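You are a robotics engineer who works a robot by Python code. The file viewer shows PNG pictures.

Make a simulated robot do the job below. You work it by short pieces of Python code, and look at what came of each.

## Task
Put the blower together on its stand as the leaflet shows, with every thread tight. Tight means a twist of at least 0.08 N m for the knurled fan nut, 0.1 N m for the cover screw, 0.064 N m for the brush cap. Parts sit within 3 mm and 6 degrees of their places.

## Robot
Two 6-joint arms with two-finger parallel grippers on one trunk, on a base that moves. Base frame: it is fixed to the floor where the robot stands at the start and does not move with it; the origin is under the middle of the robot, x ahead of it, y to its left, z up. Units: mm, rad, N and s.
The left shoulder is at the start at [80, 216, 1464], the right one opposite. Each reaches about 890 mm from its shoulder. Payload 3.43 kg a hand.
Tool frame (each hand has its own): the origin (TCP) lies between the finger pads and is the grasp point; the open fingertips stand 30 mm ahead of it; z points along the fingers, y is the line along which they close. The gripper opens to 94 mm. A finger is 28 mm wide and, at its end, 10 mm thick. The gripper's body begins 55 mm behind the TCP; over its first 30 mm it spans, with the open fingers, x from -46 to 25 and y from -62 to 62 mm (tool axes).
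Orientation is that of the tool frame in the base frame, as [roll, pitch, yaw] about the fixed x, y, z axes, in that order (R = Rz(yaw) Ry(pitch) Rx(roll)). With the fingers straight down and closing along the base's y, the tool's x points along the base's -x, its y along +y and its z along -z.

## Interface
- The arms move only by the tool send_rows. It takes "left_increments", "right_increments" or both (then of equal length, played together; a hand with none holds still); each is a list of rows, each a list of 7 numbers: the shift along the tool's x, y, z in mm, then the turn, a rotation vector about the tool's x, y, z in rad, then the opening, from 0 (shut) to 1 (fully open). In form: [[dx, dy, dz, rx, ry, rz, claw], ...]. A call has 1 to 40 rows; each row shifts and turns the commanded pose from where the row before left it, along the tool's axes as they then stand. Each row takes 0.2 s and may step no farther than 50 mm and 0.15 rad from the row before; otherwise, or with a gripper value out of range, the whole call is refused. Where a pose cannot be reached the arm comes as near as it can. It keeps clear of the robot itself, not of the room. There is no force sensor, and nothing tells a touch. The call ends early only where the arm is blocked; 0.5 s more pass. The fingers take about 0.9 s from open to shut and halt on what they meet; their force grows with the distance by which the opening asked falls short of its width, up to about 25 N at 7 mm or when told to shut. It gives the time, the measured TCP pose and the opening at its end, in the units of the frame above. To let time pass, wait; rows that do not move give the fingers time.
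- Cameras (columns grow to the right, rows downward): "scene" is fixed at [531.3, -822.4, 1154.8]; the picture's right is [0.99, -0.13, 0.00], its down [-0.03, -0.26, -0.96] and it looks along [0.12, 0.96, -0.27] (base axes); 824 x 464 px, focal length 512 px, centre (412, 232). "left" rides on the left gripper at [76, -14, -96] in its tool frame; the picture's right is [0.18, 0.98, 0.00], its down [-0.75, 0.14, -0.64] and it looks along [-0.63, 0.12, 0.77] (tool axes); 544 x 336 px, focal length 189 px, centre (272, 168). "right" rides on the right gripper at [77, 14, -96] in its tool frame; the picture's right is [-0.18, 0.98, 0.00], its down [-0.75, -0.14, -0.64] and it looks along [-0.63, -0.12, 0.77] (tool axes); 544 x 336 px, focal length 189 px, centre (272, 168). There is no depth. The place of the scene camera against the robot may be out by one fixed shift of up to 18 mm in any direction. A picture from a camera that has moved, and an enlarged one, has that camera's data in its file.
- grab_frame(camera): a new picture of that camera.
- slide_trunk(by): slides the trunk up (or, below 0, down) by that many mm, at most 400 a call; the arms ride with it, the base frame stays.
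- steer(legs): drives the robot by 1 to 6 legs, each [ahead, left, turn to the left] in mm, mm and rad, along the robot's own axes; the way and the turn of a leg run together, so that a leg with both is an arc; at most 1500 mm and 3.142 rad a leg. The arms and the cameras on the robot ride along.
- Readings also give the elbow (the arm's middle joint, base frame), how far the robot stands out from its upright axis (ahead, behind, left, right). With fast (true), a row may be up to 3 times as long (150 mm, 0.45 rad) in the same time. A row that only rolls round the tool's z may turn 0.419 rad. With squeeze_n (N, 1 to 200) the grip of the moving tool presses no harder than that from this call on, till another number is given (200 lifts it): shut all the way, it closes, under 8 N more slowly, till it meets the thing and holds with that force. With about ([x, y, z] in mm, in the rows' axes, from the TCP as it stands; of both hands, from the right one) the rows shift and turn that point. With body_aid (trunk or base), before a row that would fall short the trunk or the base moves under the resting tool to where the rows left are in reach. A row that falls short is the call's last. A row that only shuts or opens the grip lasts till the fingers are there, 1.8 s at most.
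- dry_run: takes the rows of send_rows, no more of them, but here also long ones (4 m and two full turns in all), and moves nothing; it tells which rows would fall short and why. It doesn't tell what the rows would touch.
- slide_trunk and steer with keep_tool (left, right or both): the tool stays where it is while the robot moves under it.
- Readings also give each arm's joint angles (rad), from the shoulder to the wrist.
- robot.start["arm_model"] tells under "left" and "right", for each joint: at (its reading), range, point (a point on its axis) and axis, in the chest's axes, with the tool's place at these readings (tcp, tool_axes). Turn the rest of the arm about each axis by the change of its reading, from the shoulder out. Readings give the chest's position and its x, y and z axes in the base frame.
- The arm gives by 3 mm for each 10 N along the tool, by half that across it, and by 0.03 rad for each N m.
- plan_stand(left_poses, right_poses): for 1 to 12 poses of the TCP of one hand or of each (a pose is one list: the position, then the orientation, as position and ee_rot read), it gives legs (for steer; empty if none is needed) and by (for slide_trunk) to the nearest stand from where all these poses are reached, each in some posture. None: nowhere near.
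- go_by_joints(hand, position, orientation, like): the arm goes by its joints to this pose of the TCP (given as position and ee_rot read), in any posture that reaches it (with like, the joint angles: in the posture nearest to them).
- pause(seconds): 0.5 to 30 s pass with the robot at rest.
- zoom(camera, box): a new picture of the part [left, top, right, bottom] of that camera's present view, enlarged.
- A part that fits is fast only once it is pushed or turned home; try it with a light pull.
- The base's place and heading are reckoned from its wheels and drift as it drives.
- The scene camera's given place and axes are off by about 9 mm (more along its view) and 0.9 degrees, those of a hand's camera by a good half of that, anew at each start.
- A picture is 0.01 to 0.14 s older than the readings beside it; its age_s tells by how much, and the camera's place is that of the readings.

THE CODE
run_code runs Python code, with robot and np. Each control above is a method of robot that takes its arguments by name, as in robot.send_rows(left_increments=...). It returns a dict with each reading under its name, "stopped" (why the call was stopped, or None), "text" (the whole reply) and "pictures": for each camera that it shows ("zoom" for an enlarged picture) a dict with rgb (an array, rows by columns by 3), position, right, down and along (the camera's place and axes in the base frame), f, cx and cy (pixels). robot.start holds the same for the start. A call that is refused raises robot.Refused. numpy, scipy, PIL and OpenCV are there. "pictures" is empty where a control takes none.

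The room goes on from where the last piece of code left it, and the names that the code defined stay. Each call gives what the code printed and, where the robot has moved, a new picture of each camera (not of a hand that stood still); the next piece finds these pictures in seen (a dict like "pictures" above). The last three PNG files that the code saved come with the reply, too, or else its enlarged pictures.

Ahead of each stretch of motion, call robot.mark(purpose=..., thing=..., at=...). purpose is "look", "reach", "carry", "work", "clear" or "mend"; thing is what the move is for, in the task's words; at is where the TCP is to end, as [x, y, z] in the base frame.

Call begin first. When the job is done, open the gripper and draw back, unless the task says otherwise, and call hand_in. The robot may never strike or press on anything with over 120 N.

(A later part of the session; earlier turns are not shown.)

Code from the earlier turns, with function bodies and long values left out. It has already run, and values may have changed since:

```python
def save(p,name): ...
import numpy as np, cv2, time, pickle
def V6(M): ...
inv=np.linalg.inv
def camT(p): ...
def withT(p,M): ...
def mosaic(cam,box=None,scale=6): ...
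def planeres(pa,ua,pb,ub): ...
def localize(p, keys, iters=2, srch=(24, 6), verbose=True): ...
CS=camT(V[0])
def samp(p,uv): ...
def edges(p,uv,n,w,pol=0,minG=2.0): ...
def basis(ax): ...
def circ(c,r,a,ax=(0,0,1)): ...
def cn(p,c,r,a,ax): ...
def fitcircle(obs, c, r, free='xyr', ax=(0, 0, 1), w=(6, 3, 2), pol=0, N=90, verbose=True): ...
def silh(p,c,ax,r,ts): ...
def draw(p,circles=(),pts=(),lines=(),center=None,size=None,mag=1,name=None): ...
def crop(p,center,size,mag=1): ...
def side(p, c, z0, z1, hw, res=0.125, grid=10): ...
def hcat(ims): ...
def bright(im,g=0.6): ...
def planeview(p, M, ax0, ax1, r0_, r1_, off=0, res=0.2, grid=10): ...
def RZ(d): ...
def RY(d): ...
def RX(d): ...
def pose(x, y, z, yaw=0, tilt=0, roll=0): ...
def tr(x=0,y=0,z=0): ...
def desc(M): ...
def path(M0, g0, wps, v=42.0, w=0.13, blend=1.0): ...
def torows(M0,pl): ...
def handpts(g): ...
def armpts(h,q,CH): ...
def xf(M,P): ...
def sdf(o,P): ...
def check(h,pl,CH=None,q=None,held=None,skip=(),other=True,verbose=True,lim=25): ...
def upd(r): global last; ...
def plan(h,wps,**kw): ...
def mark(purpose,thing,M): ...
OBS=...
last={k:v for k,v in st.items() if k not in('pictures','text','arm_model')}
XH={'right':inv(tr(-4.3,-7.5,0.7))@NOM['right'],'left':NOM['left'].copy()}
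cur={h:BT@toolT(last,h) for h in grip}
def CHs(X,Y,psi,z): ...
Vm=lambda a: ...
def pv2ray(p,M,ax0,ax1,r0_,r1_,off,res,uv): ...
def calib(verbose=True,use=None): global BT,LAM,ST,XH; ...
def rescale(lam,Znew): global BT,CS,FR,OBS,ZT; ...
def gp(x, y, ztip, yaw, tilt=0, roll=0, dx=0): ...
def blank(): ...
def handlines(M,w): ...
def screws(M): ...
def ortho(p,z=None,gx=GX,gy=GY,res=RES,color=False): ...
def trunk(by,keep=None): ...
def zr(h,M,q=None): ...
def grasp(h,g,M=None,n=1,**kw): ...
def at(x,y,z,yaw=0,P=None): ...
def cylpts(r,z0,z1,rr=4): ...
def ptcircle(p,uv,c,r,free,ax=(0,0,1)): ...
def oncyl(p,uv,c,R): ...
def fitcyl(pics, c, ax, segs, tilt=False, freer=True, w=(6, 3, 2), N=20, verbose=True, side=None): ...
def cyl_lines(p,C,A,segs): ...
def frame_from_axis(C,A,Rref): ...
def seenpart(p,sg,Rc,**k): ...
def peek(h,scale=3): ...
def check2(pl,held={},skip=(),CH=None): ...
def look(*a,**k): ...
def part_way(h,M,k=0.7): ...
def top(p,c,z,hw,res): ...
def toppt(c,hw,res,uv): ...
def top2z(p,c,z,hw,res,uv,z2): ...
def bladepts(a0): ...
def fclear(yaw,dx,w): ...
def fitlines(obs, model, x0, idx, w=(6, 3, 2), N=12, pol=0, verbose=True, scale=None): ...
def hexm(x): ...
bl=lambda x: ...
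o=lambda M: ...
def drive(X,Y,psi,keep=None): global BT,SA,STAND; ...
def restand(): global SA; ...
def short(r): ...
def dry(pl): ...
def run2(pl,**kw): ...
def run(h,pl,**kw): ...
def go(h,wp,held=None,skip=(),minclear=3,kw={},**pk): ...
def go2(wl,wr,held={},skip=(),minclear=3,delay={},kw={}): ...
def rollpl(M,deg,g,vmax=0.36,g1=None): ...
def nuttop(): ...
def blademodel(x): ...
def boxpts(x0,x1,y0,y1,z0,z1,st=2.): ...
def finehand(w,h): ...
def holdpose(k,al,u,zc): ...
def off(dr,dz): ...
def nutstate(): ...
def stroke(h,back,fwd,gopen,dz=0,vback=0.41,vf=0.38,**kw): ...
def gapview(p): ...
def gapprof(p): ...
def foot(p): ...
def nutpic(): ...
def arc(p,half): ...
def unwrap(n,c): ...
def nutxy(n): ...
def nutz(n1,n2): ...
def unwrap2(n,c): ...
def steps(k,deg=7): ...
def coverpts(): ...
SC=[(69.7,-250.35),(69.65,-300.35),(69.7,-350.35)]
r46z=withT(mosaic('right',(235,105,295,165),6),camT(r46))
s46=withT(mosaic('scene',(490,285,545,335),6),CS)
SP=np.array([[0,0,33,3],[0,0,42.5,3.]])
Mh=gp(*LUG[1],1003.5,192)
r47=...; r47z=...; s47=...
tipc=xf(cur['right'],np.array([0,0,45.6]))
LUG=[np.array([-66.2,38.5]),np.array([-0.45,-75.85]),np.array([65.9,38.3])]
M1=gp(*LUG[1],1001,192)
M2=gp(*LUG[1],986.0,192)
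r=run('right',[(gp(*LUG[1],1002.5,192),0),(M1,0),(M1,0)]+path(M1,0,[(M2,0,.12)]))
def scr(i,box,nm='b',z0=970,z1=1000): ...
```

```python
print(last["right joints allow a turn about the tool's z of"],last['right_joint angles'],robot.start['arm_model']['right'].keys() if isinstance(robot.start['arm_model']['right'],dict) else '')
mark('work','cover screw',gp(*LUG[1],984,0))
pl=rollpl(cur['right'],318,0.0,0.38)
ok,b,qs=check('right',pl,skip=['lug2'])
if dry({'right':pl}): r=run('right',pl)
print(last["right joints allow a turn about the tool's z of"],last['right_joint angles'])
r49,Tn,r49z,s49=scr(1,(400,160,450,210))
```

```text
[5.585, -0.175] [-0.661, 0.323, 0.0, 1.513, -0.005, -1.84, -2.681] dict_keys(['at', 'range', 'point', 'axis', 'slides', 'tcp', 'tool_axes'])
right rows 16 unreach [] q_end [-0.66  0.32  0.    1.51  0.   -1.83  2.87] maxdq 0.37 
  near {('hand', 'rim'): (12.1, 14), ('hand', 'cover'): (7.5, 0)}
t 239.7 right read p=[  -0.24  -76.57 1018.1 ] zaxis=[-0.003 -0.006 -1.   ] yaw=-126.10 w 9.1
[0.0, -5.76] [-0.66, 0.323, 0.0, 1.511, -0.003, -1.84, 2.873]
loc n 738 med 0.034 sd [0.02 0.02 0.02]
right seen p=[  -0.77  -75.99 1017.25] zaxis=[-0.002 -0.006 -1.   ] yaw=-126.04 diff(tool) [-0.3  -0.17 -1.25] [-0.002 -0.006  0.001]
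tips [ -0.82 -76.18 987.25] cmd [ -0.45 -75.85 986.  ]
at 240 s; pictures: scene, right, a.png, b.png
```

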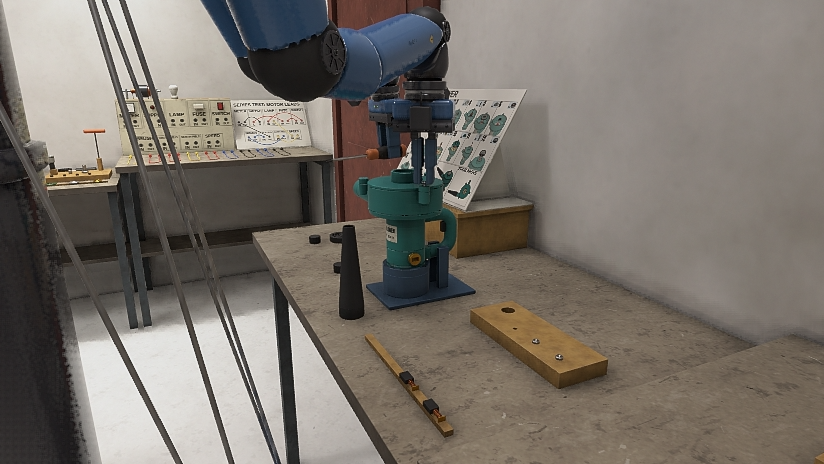

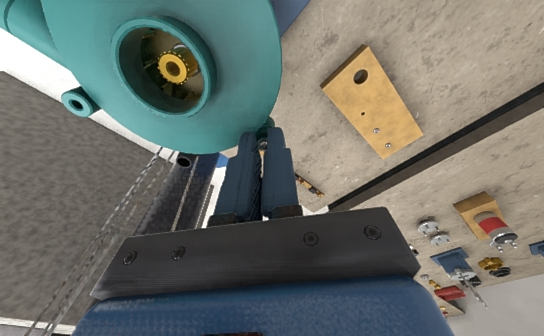

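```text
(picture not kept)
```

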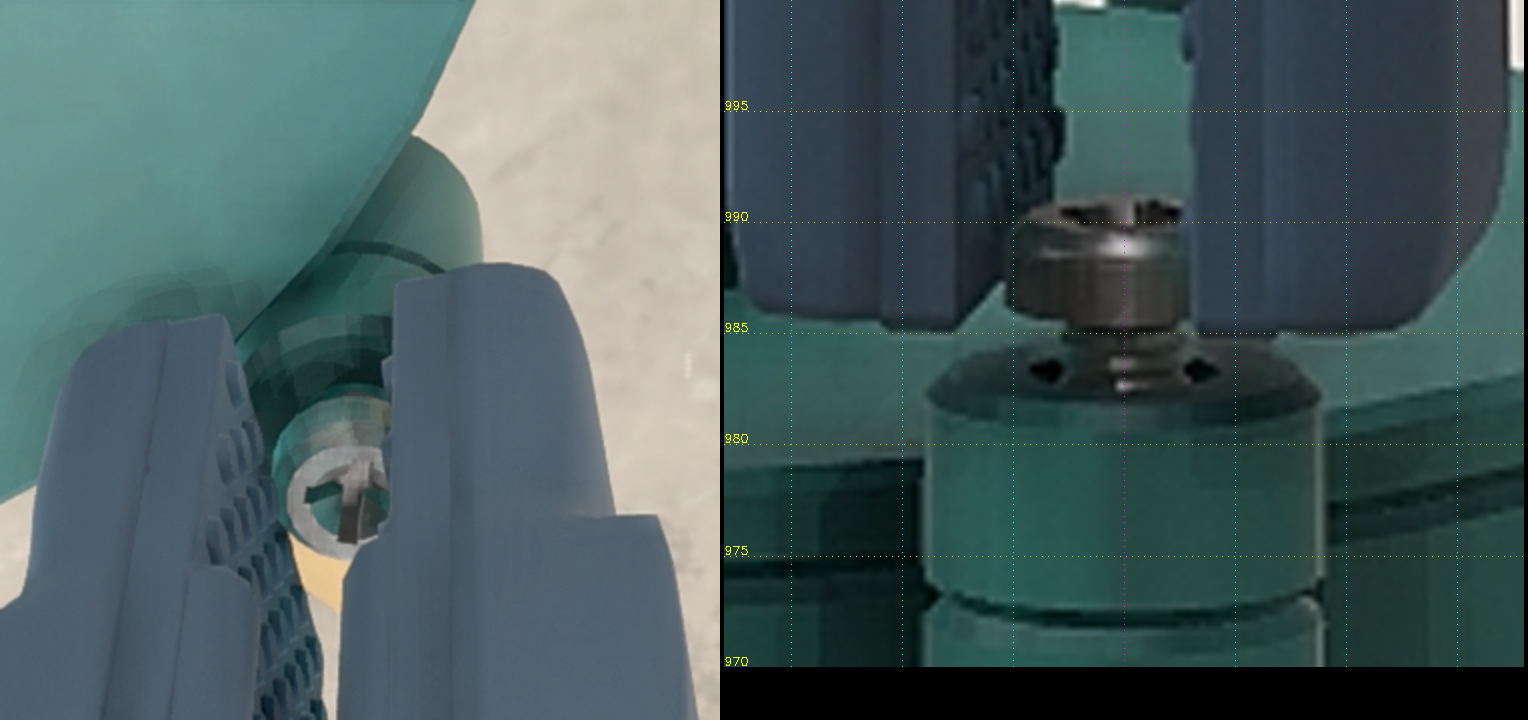

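```python
r=stroke('right',322,322,0.19,dz=0.0)
if r: r=stroke('right',322,322,0.19,dz=0.9)
r50,Tn,r50z,s50=scr(1,(400,160,450,210))
```

```text
t 248.0 right read p=[  -0.16  -75.02 1015.8 ] zaxis=[-0.007 -0.006 -1.   ] yaw=-125.93 w 9.6
t 256.7 right read p=[   0.27  -77.26 1013.8 ] zaxis=[-0.007 -0.006 -1.   ] yaw=-126.04 w 9.7
loc n 732 med 0.034 sd [0.02 0.02 0.02]
right seen p=[  -0.25  -75.94 1014.45] zaxis=[-0.006 -0.005 -1.   ] yaw=-125.92 diff(tool) [0.05 0.22 0.65] [ 0.002 -0.007 -0.001]
tips [ -0.43 -76.09 984.45] cmd [ -0.45 -75.85 985.1 ]
at 257 s; pictures: scene, a.png, b.png
```

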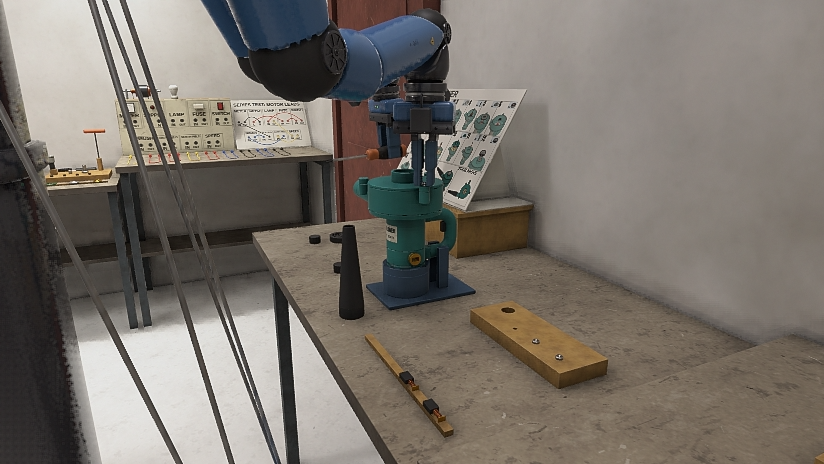

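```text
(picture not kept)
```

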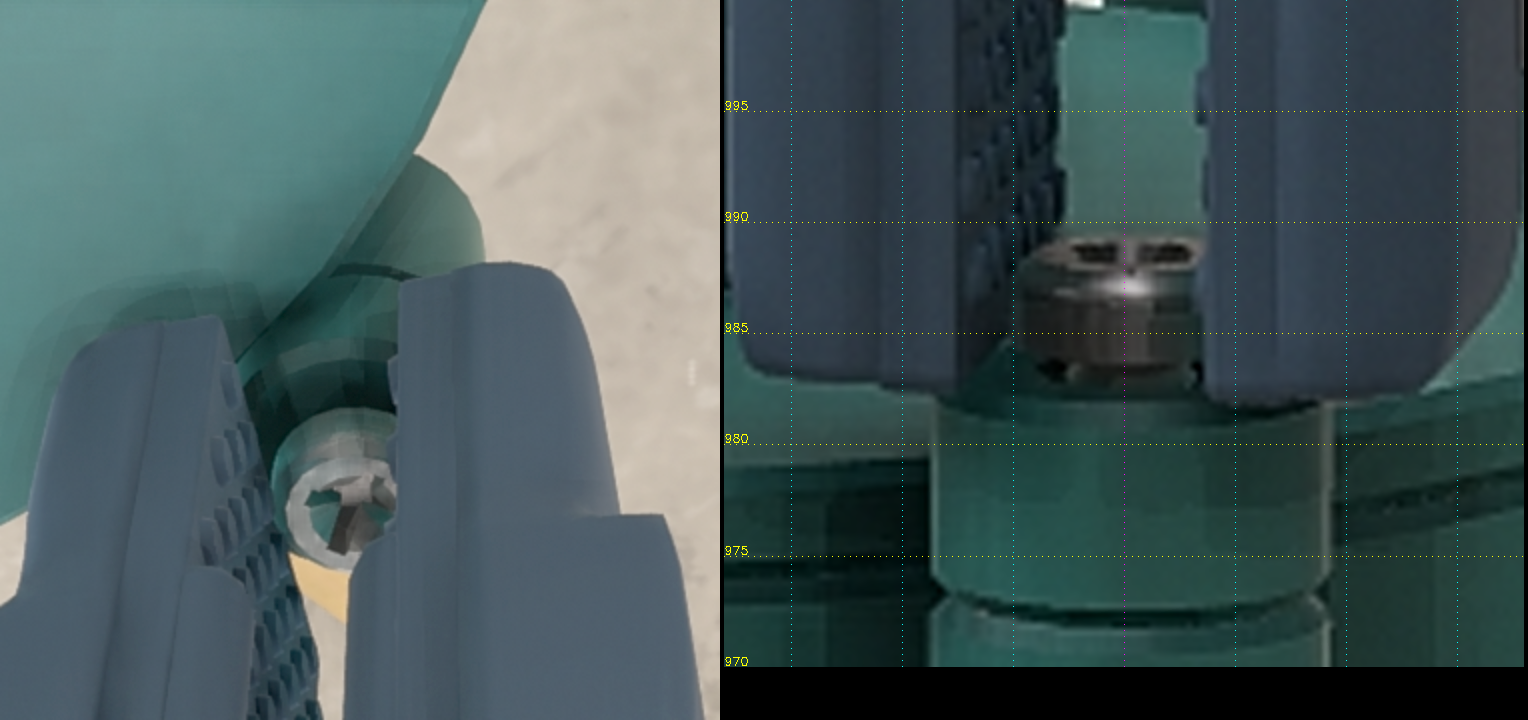

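```python
r=stroke('right',322,322,0.19,dz=0.6)
r51,Tn,r51z,s51=scr(1,(400,160,450,210))
print(V6(inv(cur['right'])@Tn)[5],last['right_joint angles'])
```

```text
t 264.8 right read p=[   1.63  -76.96 1015.8 ] zaxis=[-0.007 -0.006 -1.   ] yaw=-126.04 w 9.6
loc n 731 med 0.034 sd [0.02 0.02 0.02]
right seen p=[  -0.08  -75.99 1015.25] zaxis=[-0.006 -0.005 -1.   ] yaw=-126.01 diff(tool) [ 0.11  0.38 -0.75] [ 0.002 -0.007  0.   ]
tips [ -0.25 -76.14 985.25] cmd [ -0.45 -75.85 984.5 ]
0.0001197931719335564 [-0.658, 0.325, 0.0, 1.503, 0.0, -1.834, 2.871]
at 265 s; pictures: scene, a.png, b.png
```

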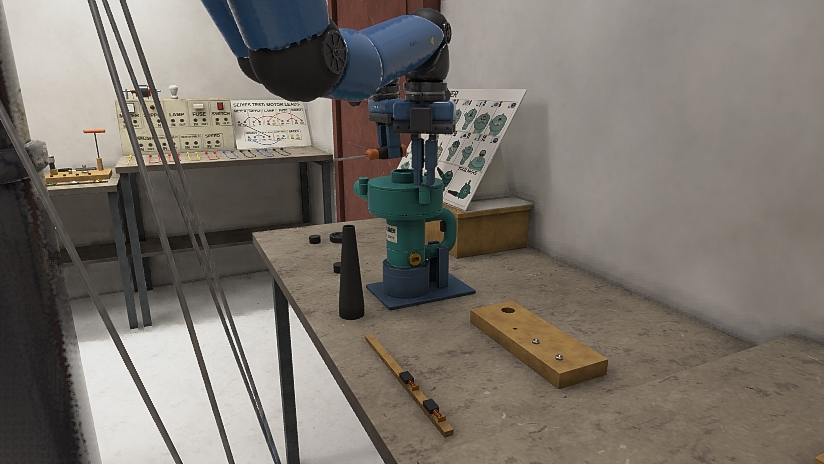

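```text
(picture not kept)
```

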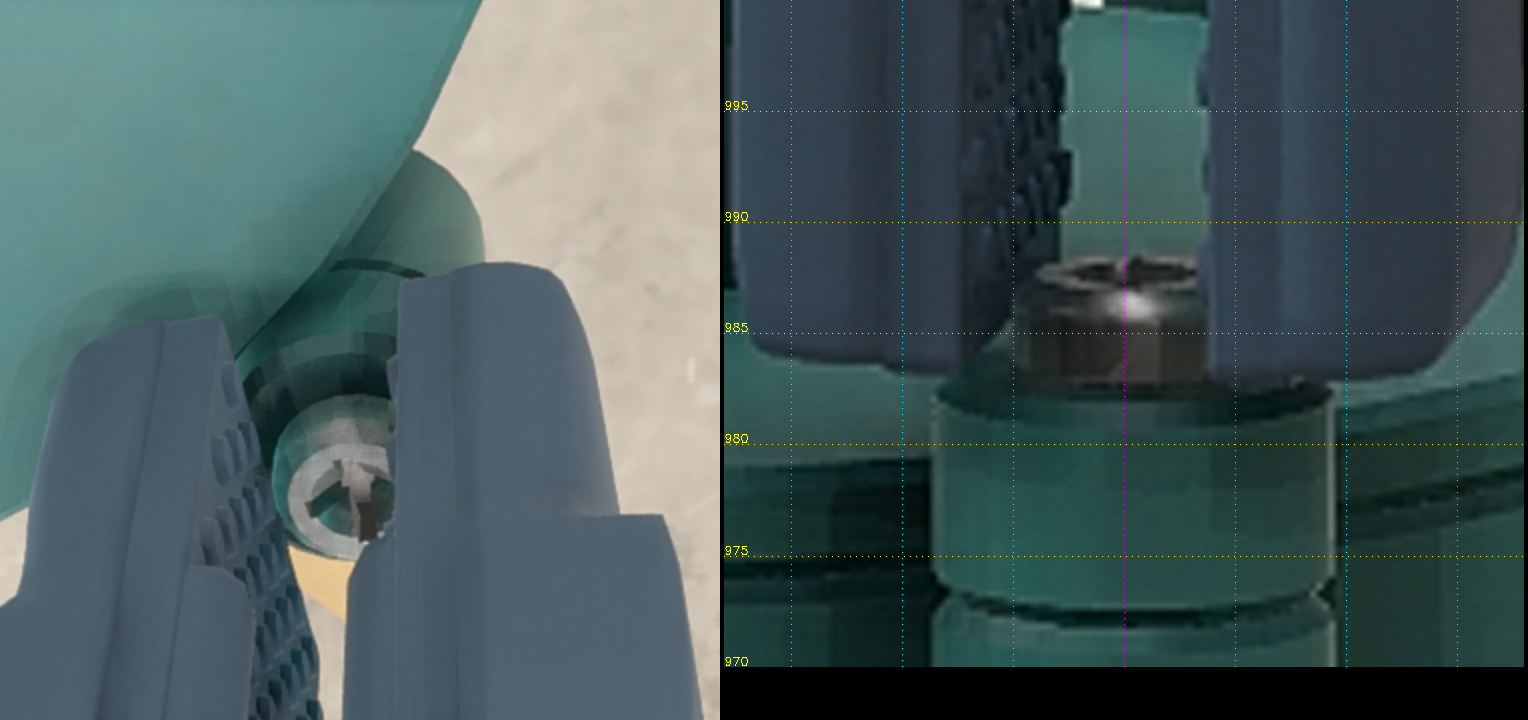

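```python
def tw(i,ztop,show=True):
    p=look('right',setcur=False);Tn=camT(p)@inv(XH['right'])
    pz=withT(mosaic('right',(245,125,285,165),6),camT(p))
    d=V6(inv(cur['right'])@Tn)
    yaw=np.degrees(np.arctan2(-Tn[0,1],Tn[1,1]))
    print('  twist %.4f tips %s yaw %.1f'%(d[5],xf(Tn,np.array([0,0,30.])).round(2),yaw))
    im=top(pz,LUG[i],ztop,8,0.04)
    return bright(im if isinstance(im,np.ndarray) else im['rgb'],.7)
M=cur['right'];pl=[(M,.19)]+rollpl(M,-260,.19,.41);M=pl[-1][0]@tr(0,0,0.9);pl+=[(M,.19),(M,0.)]
r=run('right',pl)
ims=[tw(1,987.6)]
r=run('right',rollpl(cur['right'],110,0.,.38));ims.append(tw(1,987.3))
save(hcat(ims),'b')
```

```text
t 269.3 right read p=[   1.66  -77.18 1015.3 ] zaxis=[-0.002 -0.007 -1.   ] yaw=134.15 w 9.2
loc n 954 med 0.037 sd [0.01 0.01 0.01]
right seen p=[   0.15  -76.34 1014.73] zaxis=[-0.002 -0.008 -1.   ] yaw=134.04 diff(tool) [ 0.77 -0.09 -1.13] [-0.007  0.005 -0.001]
  twist -0.0008 tips [  0.09 -76.59 984.73] yaw 134.0
t 271.1 right read p=[  -0.62  -76.76 1014.3 ] zaxis=[-0.005 -0.006 -1.   ] yaw=23.74 w 9.3
loc n 1466 med 0.038 sd [0.01 0.01 0.  ]
right seen p=[  -0.7   -76.47 1014.41] zaxis=[-0.004 -0.007 -1.   ] yaw=23.93 diff(tool) [ 0.48 -0.46 -0.81] [0.005 0.007 0.001]
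  twist 0.0013 tips [ -0.83 -76.67 984.41] yaw 23.9
at 271 s; pictures: scene, right, a.png, b.png
```

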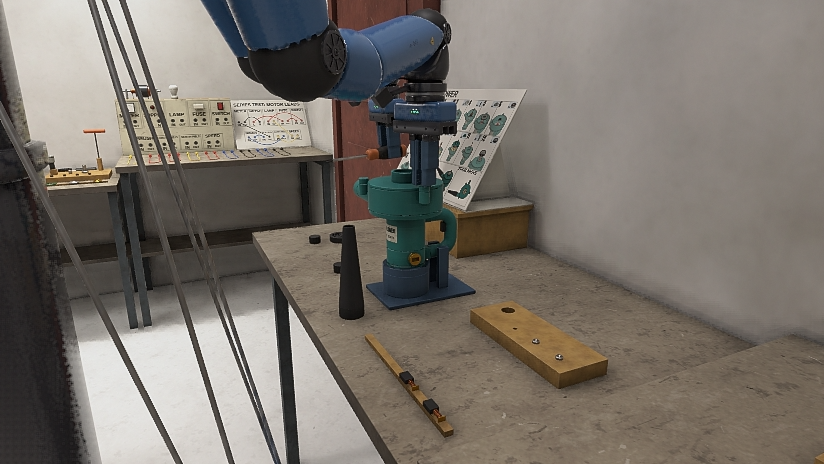

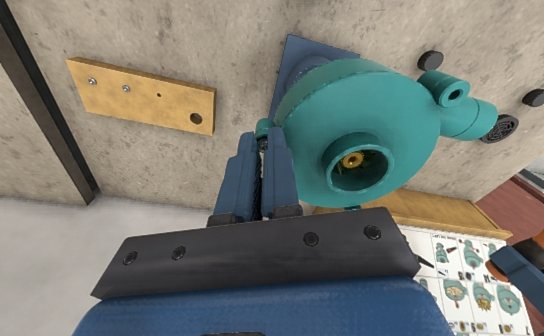

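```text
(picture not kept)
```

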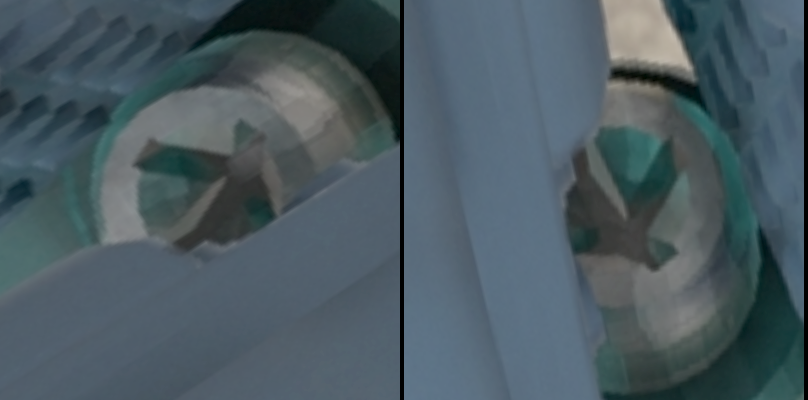

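```python
def tw(i=None):
    p=look('right',setcur=False);Tn=camT(p)@inv(XH['right'])
    pz=mosaic('right',(250,130,280,160),6)
    d=V6(inv(cur['right'])@Tn)
    yaw=np.degrees(np.arctan2(-Tn[0,1],Tn[1,1]))
    print('  twist %.4f tips %s yaw %.1f'%(d[5],xf(Tn,np.array([0,0,30.])).round(2),yaw),'q7',last['right_joint angles'][6],'w',last['right_grip_width'])
    return bright(cv2.resize(pz['rgb'],None,fx=2.2,fy=2.2,interpolation=cv2.INTER_CUBIC),.7)
ims=[tw()]
for k in range(2):
    r=run('right',rollpl(cur['right'],35,0.,.3));ims.append(tw())
save(hcat(ims),'b')
```

```text
loc n 1465 med 0.036 sd [0.01 0.01 0.  ]
right seen p=[  -0.71  -76.46 1014.41] zaxis=[-0.004 -0.007 -1.   ] yaw=23.92 diff(tool) [ 0.48 -0.46 -0.81] [0.005 0.007 0.001]
  twist 0.0013 tips [ -0.84 -76.67 984.41] yaw 23.9 q7 0.257 w 9.3
t 272.2 right read p=[  -0.4   -76.73 1014.2 ] zaxis=[-0.008 -0.004 -1.   ] yaw=-11.15 w 9.3
loc n 991 med 0.043 sd [0.01 0.02 0.01]
right seen p=[  -0.6   -76.35 1014.32] zaxis=[-0.009 -0.004 -1.   ] yaw=-10.98 diff(tool) [ 0.06 -0.52 -0.72] [ 0.006  0.008 -0.   ]
  twist -0.0003 tips [ -0.87 -76.47 984.33] yaw -11.0 q7 0.864 w 9.3
t 273.3 right read p=[  -0.37  -76.63 1014.2 ] zaxis=[-0.009 -0.004 -1.   ] yaw=-45.83 w 9.3
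loc n 1228 med 0.048 sd [0.02 0.02 0.01]
right seen p=[  -0.61  -76.19 1014.29] zaxis=[-0.008 -0.004 -1.   ] yaw=-45.64 diff(tool) [-0.13 -0.35 -0.69] [ 0.009  0.003 -0.006]
  twist -0.0063 tips [ -0.86 -76.31 984.29] yaw -45.6 q7 1.47 w 9.3
at 273 s; pictures: scene, right, a.png, b.png
```

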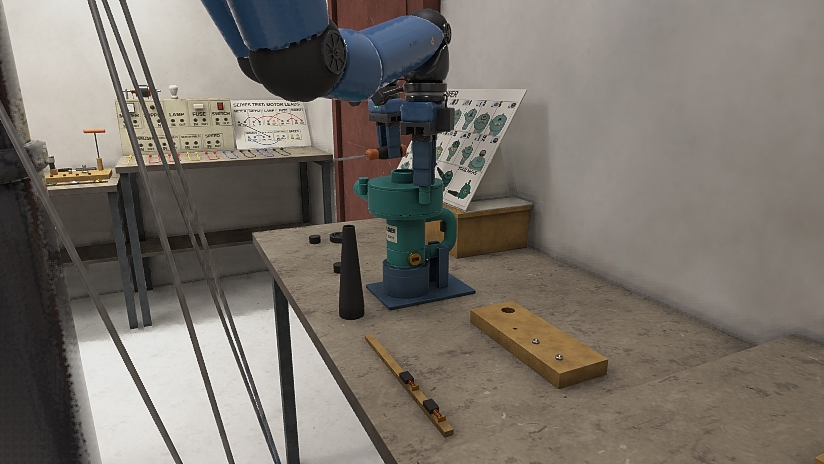

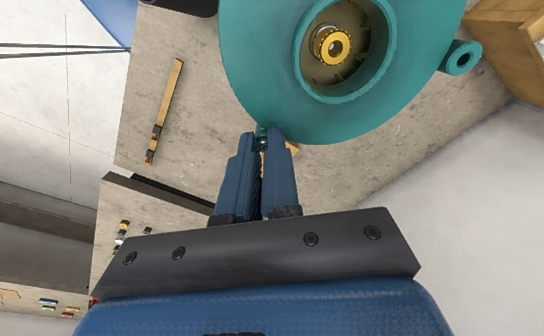

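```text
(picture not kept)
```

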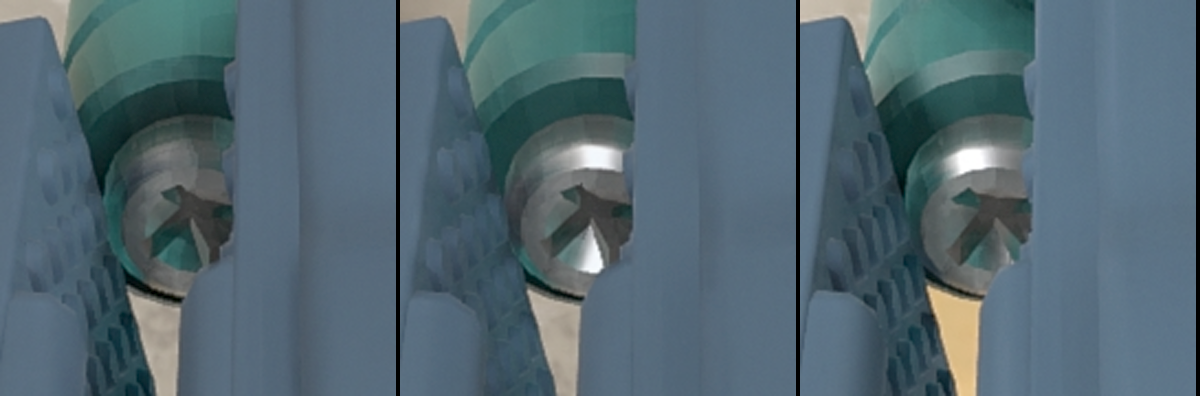

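```python
ims=[ims[-1]]
r=run('right',rollpl(cur['right'],15,0.,.15));ims.append(tw())
mark('clear','cover screw',cur['right'])
r=run('right',[(cur['right'],.22)]);ims.append(tw())
save(hcat(ims),'b')
s52=withT(mosaic('scene',(400,160,450,210),6),CS);save(side(s52,LUG[1],970,1000,18,res=0.045,grid=5),'c')
```

```text
t 274.2 right read p=[  -0.37  -76.95 1014.2 ] zaxis=[-0.003 -0.007 -1.   ] yaw=-60.90 w 9.2
loc n 1000 med 0.051 sd [0.02 0.02 0.01]
right seen p=[  -0.64  -76.51 1014.3 ] zaxis=[-0.003 -0.004 -1.   ] yaw=-60.95 diff(tool) [-0.48 -0.49 -0.7 ] [ 0.004 -0.002 -0.001]
  twist -0.0010 tips [ -0.73 -76.63 984.3 ] yaw -60.9 q7 1.735 w 9.2
t 274.9 right read p=[   0.33  -77.07 1015.3 ] zaxis=[-0.003 -0.007 -1.   ] yaw=-60.90 w 20.9
loc n 939 med 0.049 sd [0.02 0.01 0.01]
right seen p=[  -0.26  -76.26 1013.83] zaxis=[-0.004 -0.005 -1.   ] yaw=-60.99 diff(tool) [-0.45 -0.03 -0.23] [ 0.005 -0.002 -0.   ]
  twist -0.0001 tips [ -0.37 -76.41 983.83] yaw -61.0 q7 1.737 w 20.9
at 275 s; pictures: scene, right, a.png, b.png, c.png
```

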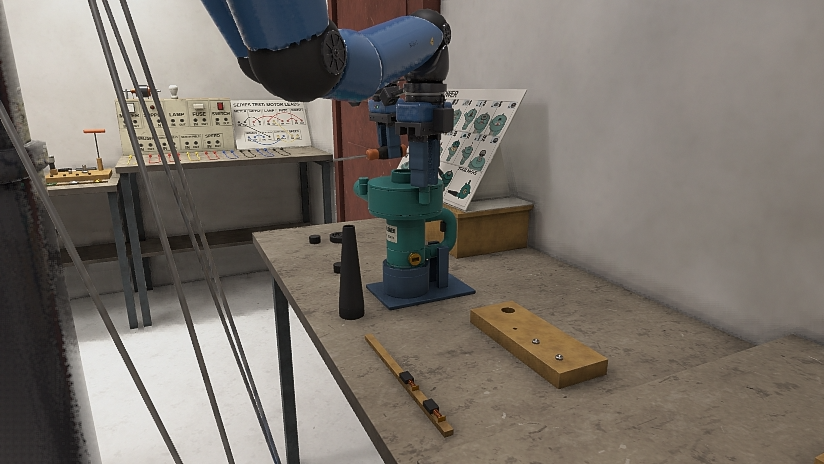

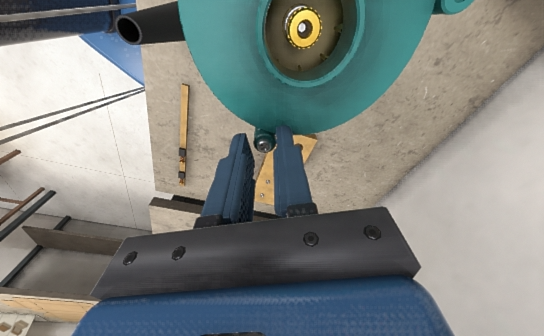

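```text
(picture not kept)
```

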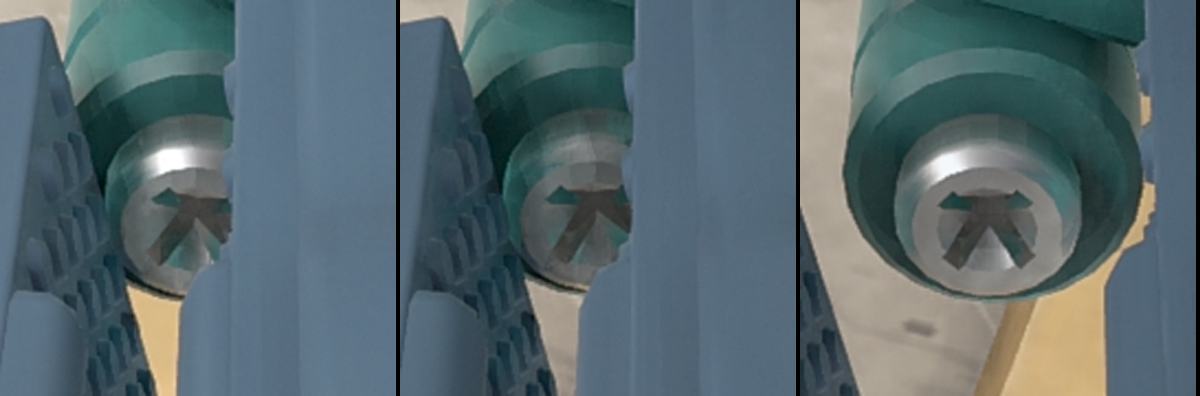

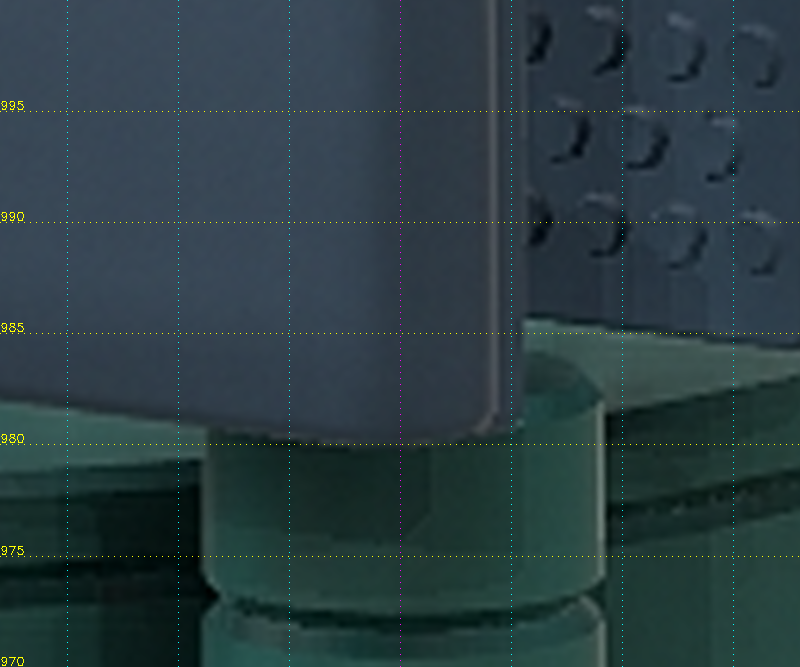

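```python
OBS['lug2']=('c',*LUG[1],8.9,950,987.3)
def fetch(k,yaw,mid):
    M0=cur['right'];mark('reach','cover screw',gp(*SC[k],784,yaw))
    r=go('right',[(M0@tr(0,0,-14),.22,.6)]+mid+[(gp(*SC[k],825,yaw),.22),(gp(*SC[k],795,yaw),.22,.6)],minclear=-9,w=0.14)
    if not r: return
    p=look('right');pz=withT(mosaic('right',(240,110,290,160),6),camT(p))
    a0=yaw+180
    x=fitcircle([(pz,(a0-80,a0+80))],(*SC[k],784),5.5,'xy',w=(5,3,2))
    save(draw(pz,[((*SC[k],784),5.5),((*SC[k],786.6),5.5)],center=(*SC[k],786),size=200,mag=3),'b')
    print('tips',xf(cur['right'],np.array([0,0,30.])))
    return x
x=fetch(1,10,[(gp(25,-140,985,-40),.22),(gp(62,-275,880,0),.22)])
```

```text
right rows 13 unreach [] q_end [-0.14  0.34  0.    0.86 -0.   -1.2  -0.02] maxdq 0.21 
  near {('hand', 'rim'): (12.4, 0), ('hand', 'lug2'): (2.1, 0), ('hand', 'cover'): (7.8, 0), ('hand', 'block'): (10.6, 12)}
t 278.0 right read p=[  70.18 -302.22  827.45] zaxis=[-0.005 -0.002 -1.   ] yaw=9.99 w 20.9
loc n 523 med 0.035 sd [0.01 0.01 0.01]
right seen p=[  69.88 -302.5   825.95] zaxis=[-0.003 -0.003 -1.   ] yaw=10.08 diff(tool) [ 0.15 -2.16 -0.95] [ 0.002  0.004 -0.001]
circle [  69.72 -300.44  784.      5.5 ] n 73 med 0.2
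tips [  69.78  -302.587  795.949]
at 278 s; pictures: scene, right, a.png, b.png
```

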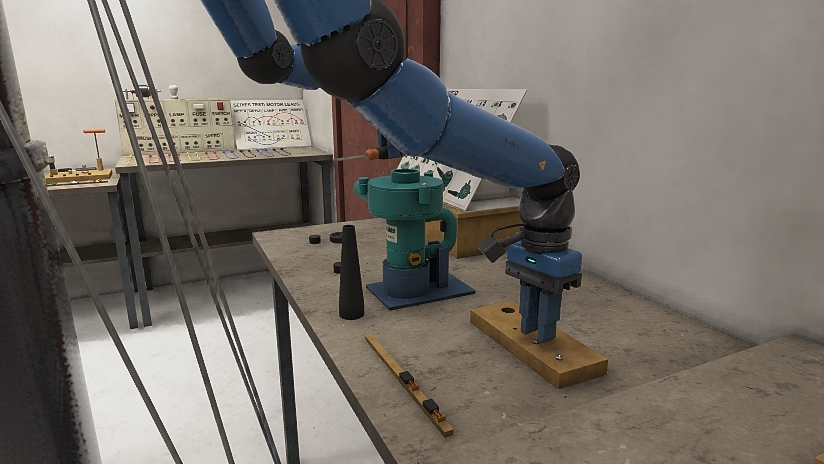

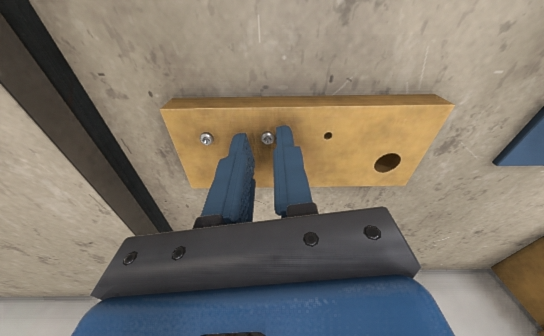

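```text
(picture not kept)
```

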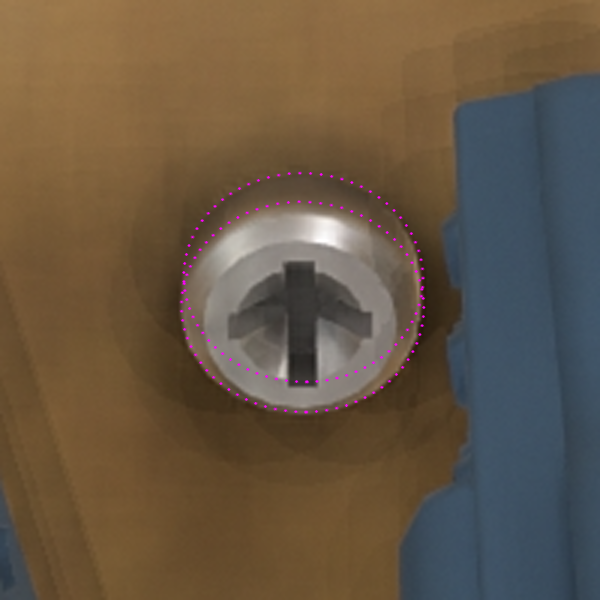

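```python
def pinch(k,yaw,c):
    M=part_way('right',gp(c[0],c[1],783.6,yaw),0.85)
    pl=plan('right',[(gp(c[0],c[1],791,yaw),.22,.3),(M,.22,.3)])+[(M,0.)]
    r=run('right',pl)
    p,Tn=peek('right');print('tips',xf(Tn,np.array([0,0,30.])))
    pz=mosaic('right',(235,115,295,175),6);save(bright(cv2.resize(pz['rgb'],None,fx=2,fy=2),.7),'b')
    return Tn
Tn=pinch(1,10,x)
```

```text
t 279.5 right read p=[  69.39 -300.07  816.25] zaxis=[-0.006 -0.004 -1.   ] yaw=9.99 w 9.3
loc n 473 med 0.034 sd [0.01 0.01 0.01]
right seen p=[  69.19 -300.3   815.92] zaxis=[-0.005 -0.003 -1.   ] yaw=10.06 diff(tool) [ 0.5   0.23 -2.32] [ 0.003  0.005 -0.001]
tips [  69.042 -300.398  785.92 ]
at 280 s; pictures: scene, right, a.png, b.png
```

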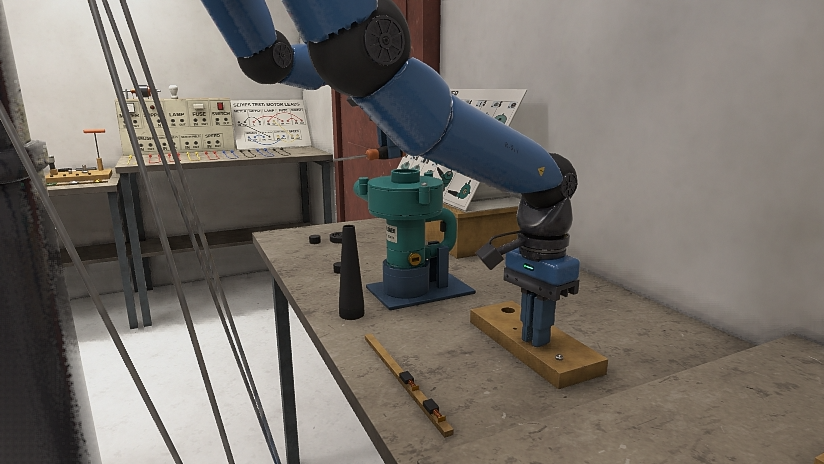

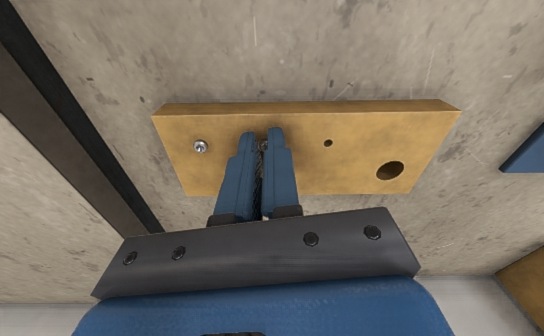

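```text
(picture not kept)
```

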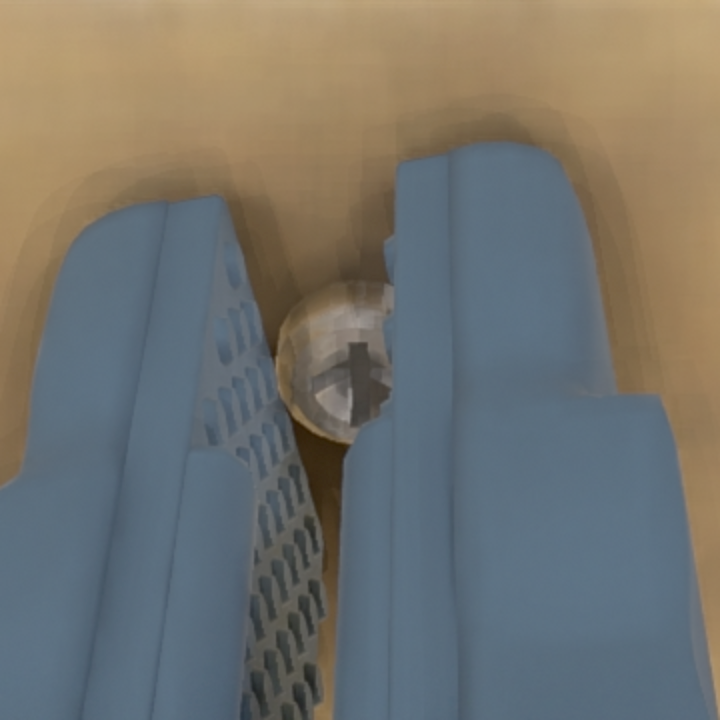

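```python
mark('carry','cover screw',gp(*LUG[0],988,125))
r=go('right',[(gp(*SC[1],815,10),0,.35)],skip=list(OBS))
r53=look('right');tp=xf(cur['right'],np.array([0,0,30.]));print(tp)
r53z=withT(mosaic('right',(235,105,295,165),6),camT(r53))
s53=withT(mosaic('scene',(510,295,565,345),6),CS)
save(hcat([bright(cv2.resize(r53z['rgb'],None,fx=2,fy=2),.7),side(s53,tp,785,830,20,res=0.06,grid=5)]),'b')
```

```text
right rows 5 unreach [] q_end [-0.14  0.31  0.    0.99 -0.   -1.29 -0.02] maxdq 0.08 
  near {}
t 280.7 right read p=[  69.59 -299.5   847.35] zaxis=[-0.006 -0.003 -1.   ] yaw=9.99 w 9.3
loc n 693 med 0.039 sd [0.01 0.01 0.01]
right seen p=[  69.23 -300.25  846.89] zaxis=[-0.004 -0.003 -1.   ] yaw=10.06 diff(tool) [ 0.4   0.17 -1.89] [ 0.002  0.005 -0.001]
[  69.097 -300.349  816.89 ]
at 281 s; pictures: scene, right, a.png, b.png
```

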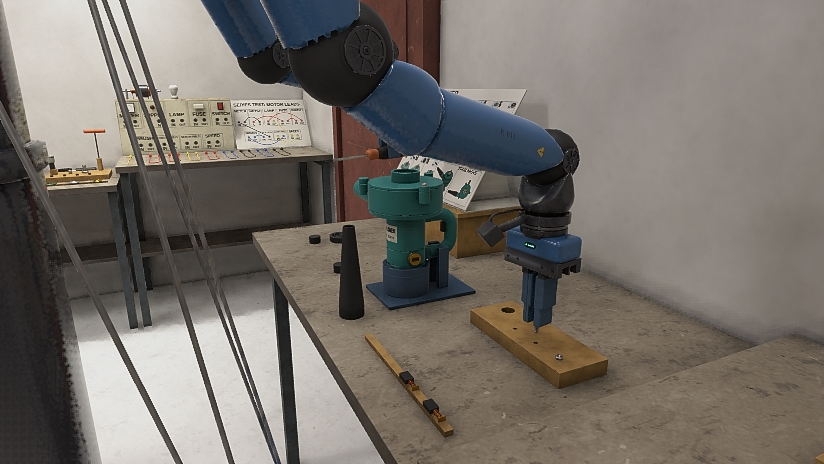

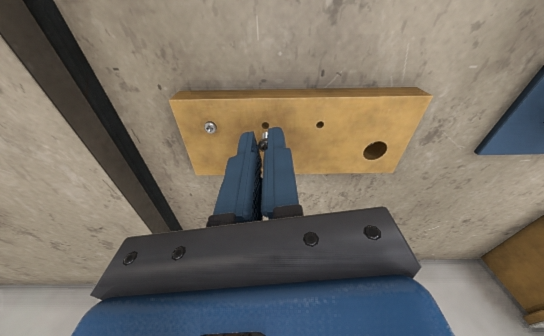

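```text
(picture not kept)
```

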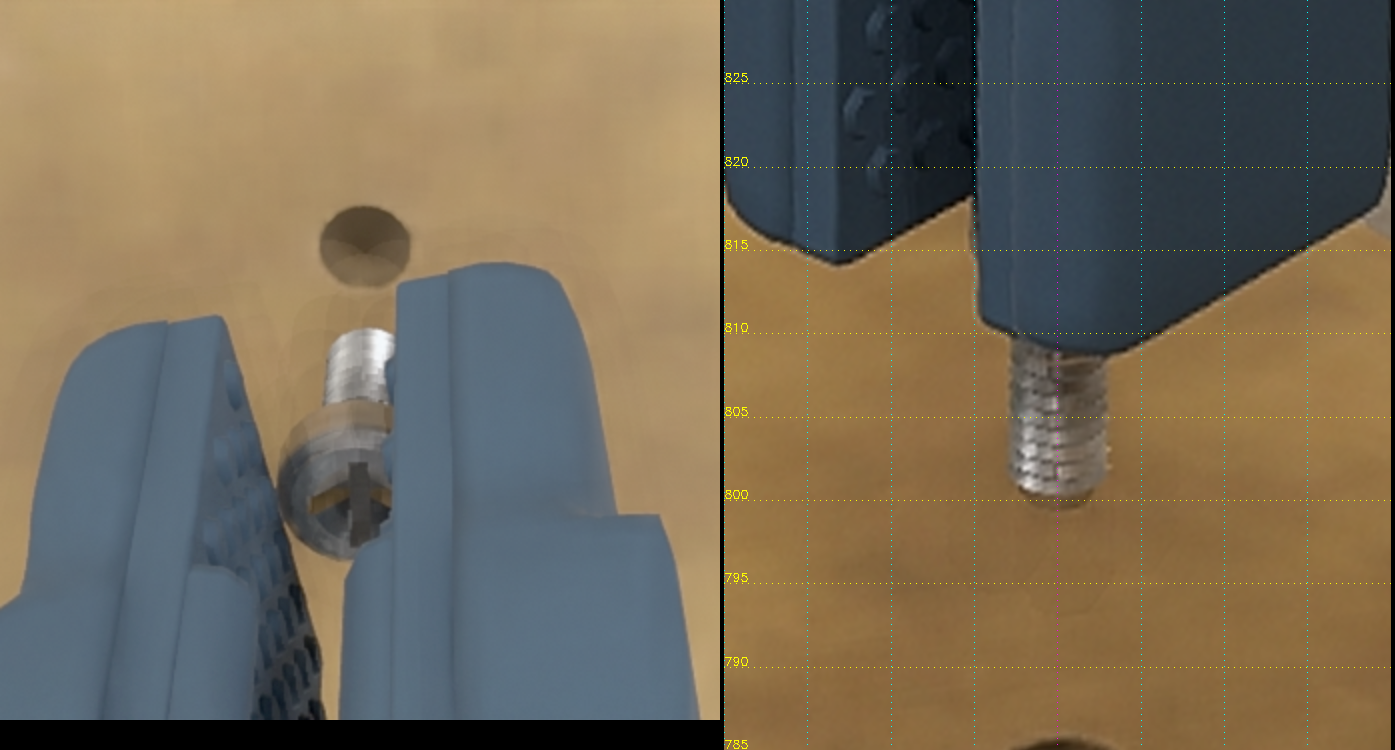

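```python
SP=np.array([[0,0,33,3],[0,0,43.6,3.]]);TIP=np.array([-0.6,0.1,46.6])
def hover(i,yaw,mid,box):
    Mh=gp(*LUG[i],1004.5,yaw)
    r=go('right',mid+[(gp(*LUG[i],1013,yaw-3),0),(Mh,0,.5)],held=SP,minclear=2,w=0.14)
    if not r: return
    p=look('right');tp=xf(cur['right'],TIP);print('tip',tp,LUG[i])
    pz=withT(mosaic('right',(235,105,295,165),6),camT(p))
    s=withT(mosaic('scene',box,6),CS)
    a=draw(pz,[((*LUG[i],982.2),8.9),((*LUG[i],982.2),3.3),(tp+[0,0,1],2.95)],center=tp,size=220,mag=3.5)
    b=side(s,LUG[i],970,1005,16,res=0.045,grid=5)
    save(hcat([bright(a,.7),b]),'b');print('scene lateral of tip',((tp-np.r_[LUG[i],0])@np.cross(np.r_[LUG[i]-CS[:2,3],0]/np.linalg.norm(LUG[i]-CS[:2,3]),[0,0,1])).round(2))
    return p,pz,s
BOX=[(335,155,385,205),(400,160,450,210),(405,150,455,200)]
o=hover(0,125,[(gp(55,-255,900,32),0),(gp(5,-150,1006,65),0),(gp(-50,-55,1015,95),0)],BOX[0])
```

```text
right rows 17 unreach [] q_end [-0.92  0.44  0.    1.39  0.   -1.83 -1.25] maxdq 0.14 
  near {('held', 'block'): (20.5, 0), ('hand', 'lug2'): (24.6, 9), ('held', 'lug2'): (23.4, 9), ('held', 'cover'): (12.5, 16), ('held', 'rim'): (16.7, 16), ('held', 'lug1'): (4.7, 16), ('hand', 'lug1'): (20.3, 16), ('held', 'outlet'): (24.9, 16)}
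t 284.3 right read p=[ -67.26   38.38 1035.53] zaxis=[ 0.006 -0.001 -1.   ] yaw=124.64 w 9.3
loc n 741 med 0.035 sd [0.02 0.01 0.01]
right seen p=[ -67.05   38.91 1034.78] zaxis=[ 0.006 -0.003 -1.   ] yaw=124.69 diff(tool) [-0.82  0.46 -0.28] [0.004 0.006 0.005]
tip [-67.189  39.217 988.177] [-66.2  38.5]
scene lateral of tip -1.17
at 284 s; pictures: scene, right, a.png, b.png
```

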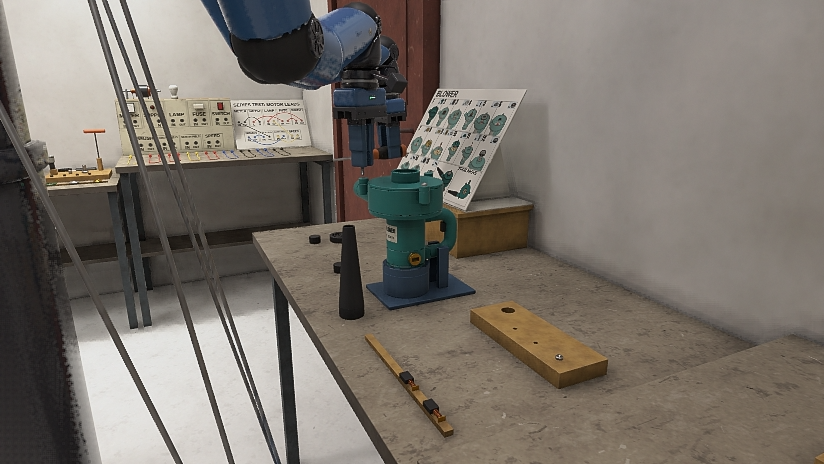

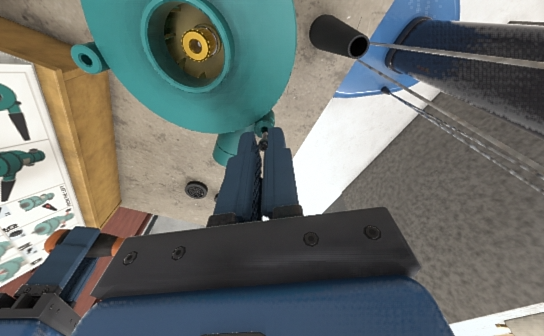

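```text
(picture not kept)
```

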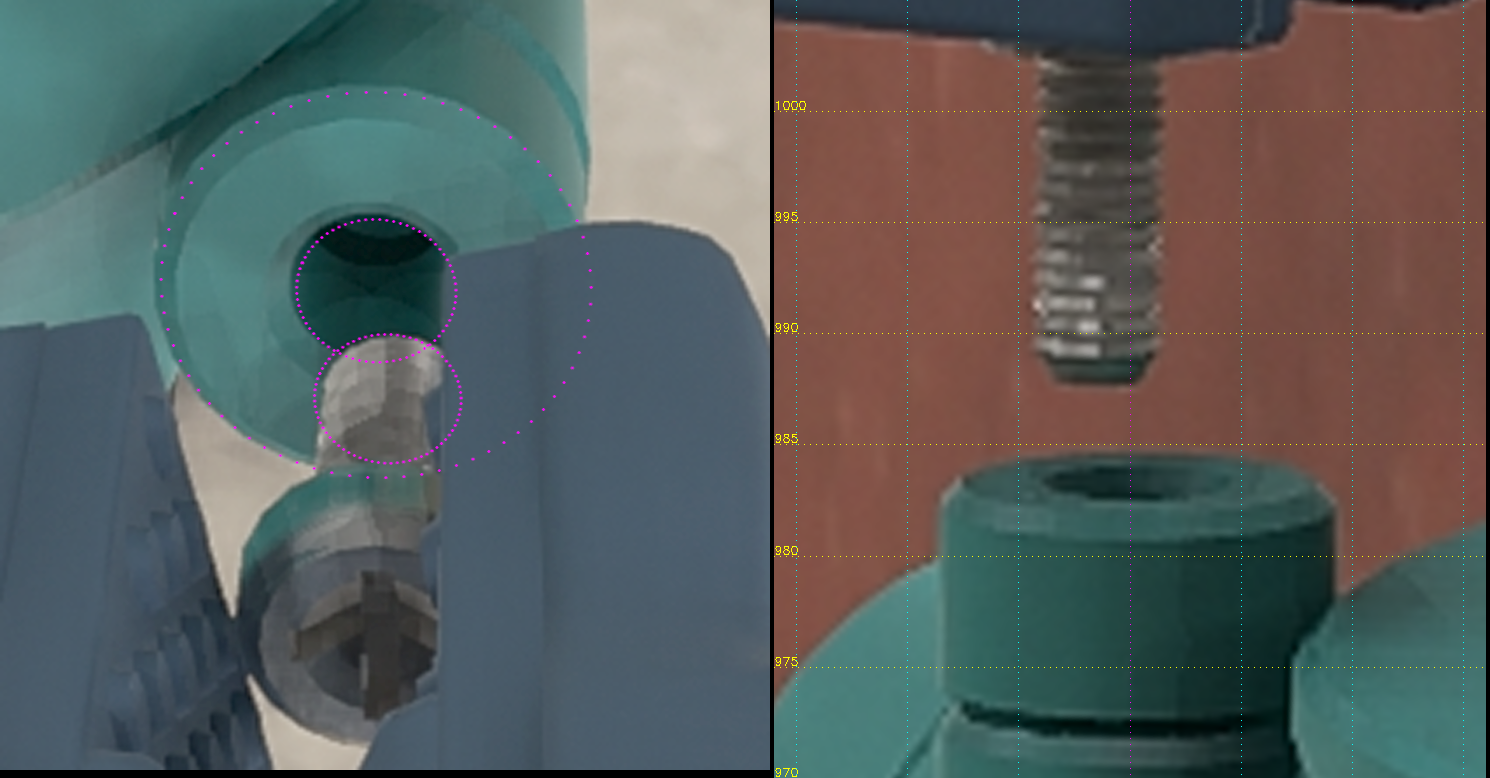

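```python
LUG[0]=np.array([-66.0,38.4])
def insert(i,yaw,k=0.85):
    P=lambda z: pose(*LUG[i],z,yaw)@tr(*(-TIP))
    M1=part_way('right',P(985.5),k)
    r=run('right',[(P(987),0),(M1,0),(M1,0)]+path(M1,0,[(P(970.8),0,.12)]))
    return scr(i,BOX[i])
o=insert(0,125);print(xf(o[1],TIP))
```

```text
t 286.0 right read p=[ -65.87   37.51 1019.53] zaxis=[-0.002  0.001 -1.   ] yaw=125.09 w 9.3
loc n 691 med 0.037 sd [0.02 0.01 0.02]
right seen p=[ -65.56   37.86 1019.22] zaxis=[-0.003  0.    -1.   ] yaw=125.16 diff(tool) [ 0.1   0.05 -1.82] [-0.003 -0.002 -0.003]
tips [-65.65  37.87 989.22] cmd [-65.57  37.97 987.4 ]
[-66.134  38.305 972.626]
at 286 s; pictures: scene, right, a.png, b.png
```

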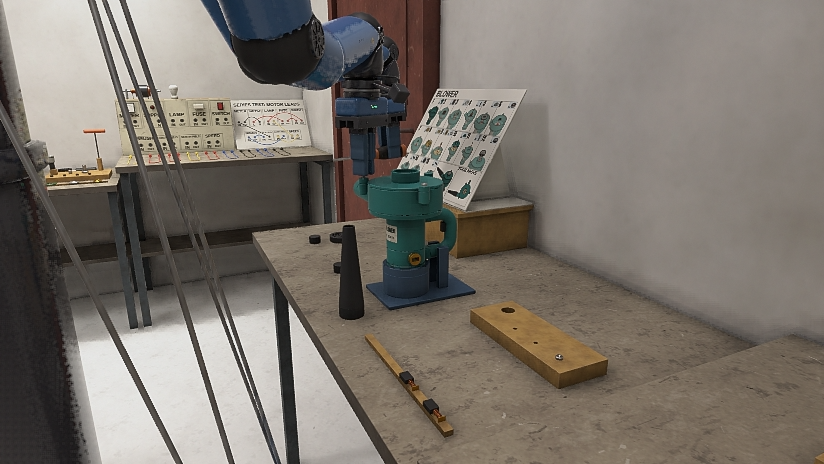

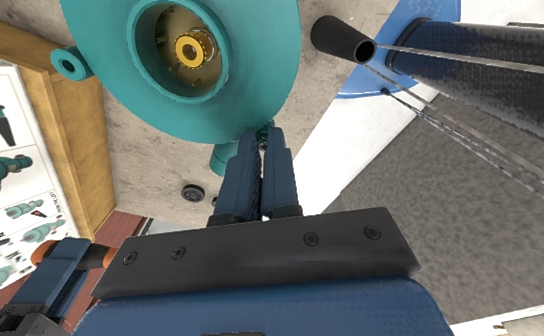

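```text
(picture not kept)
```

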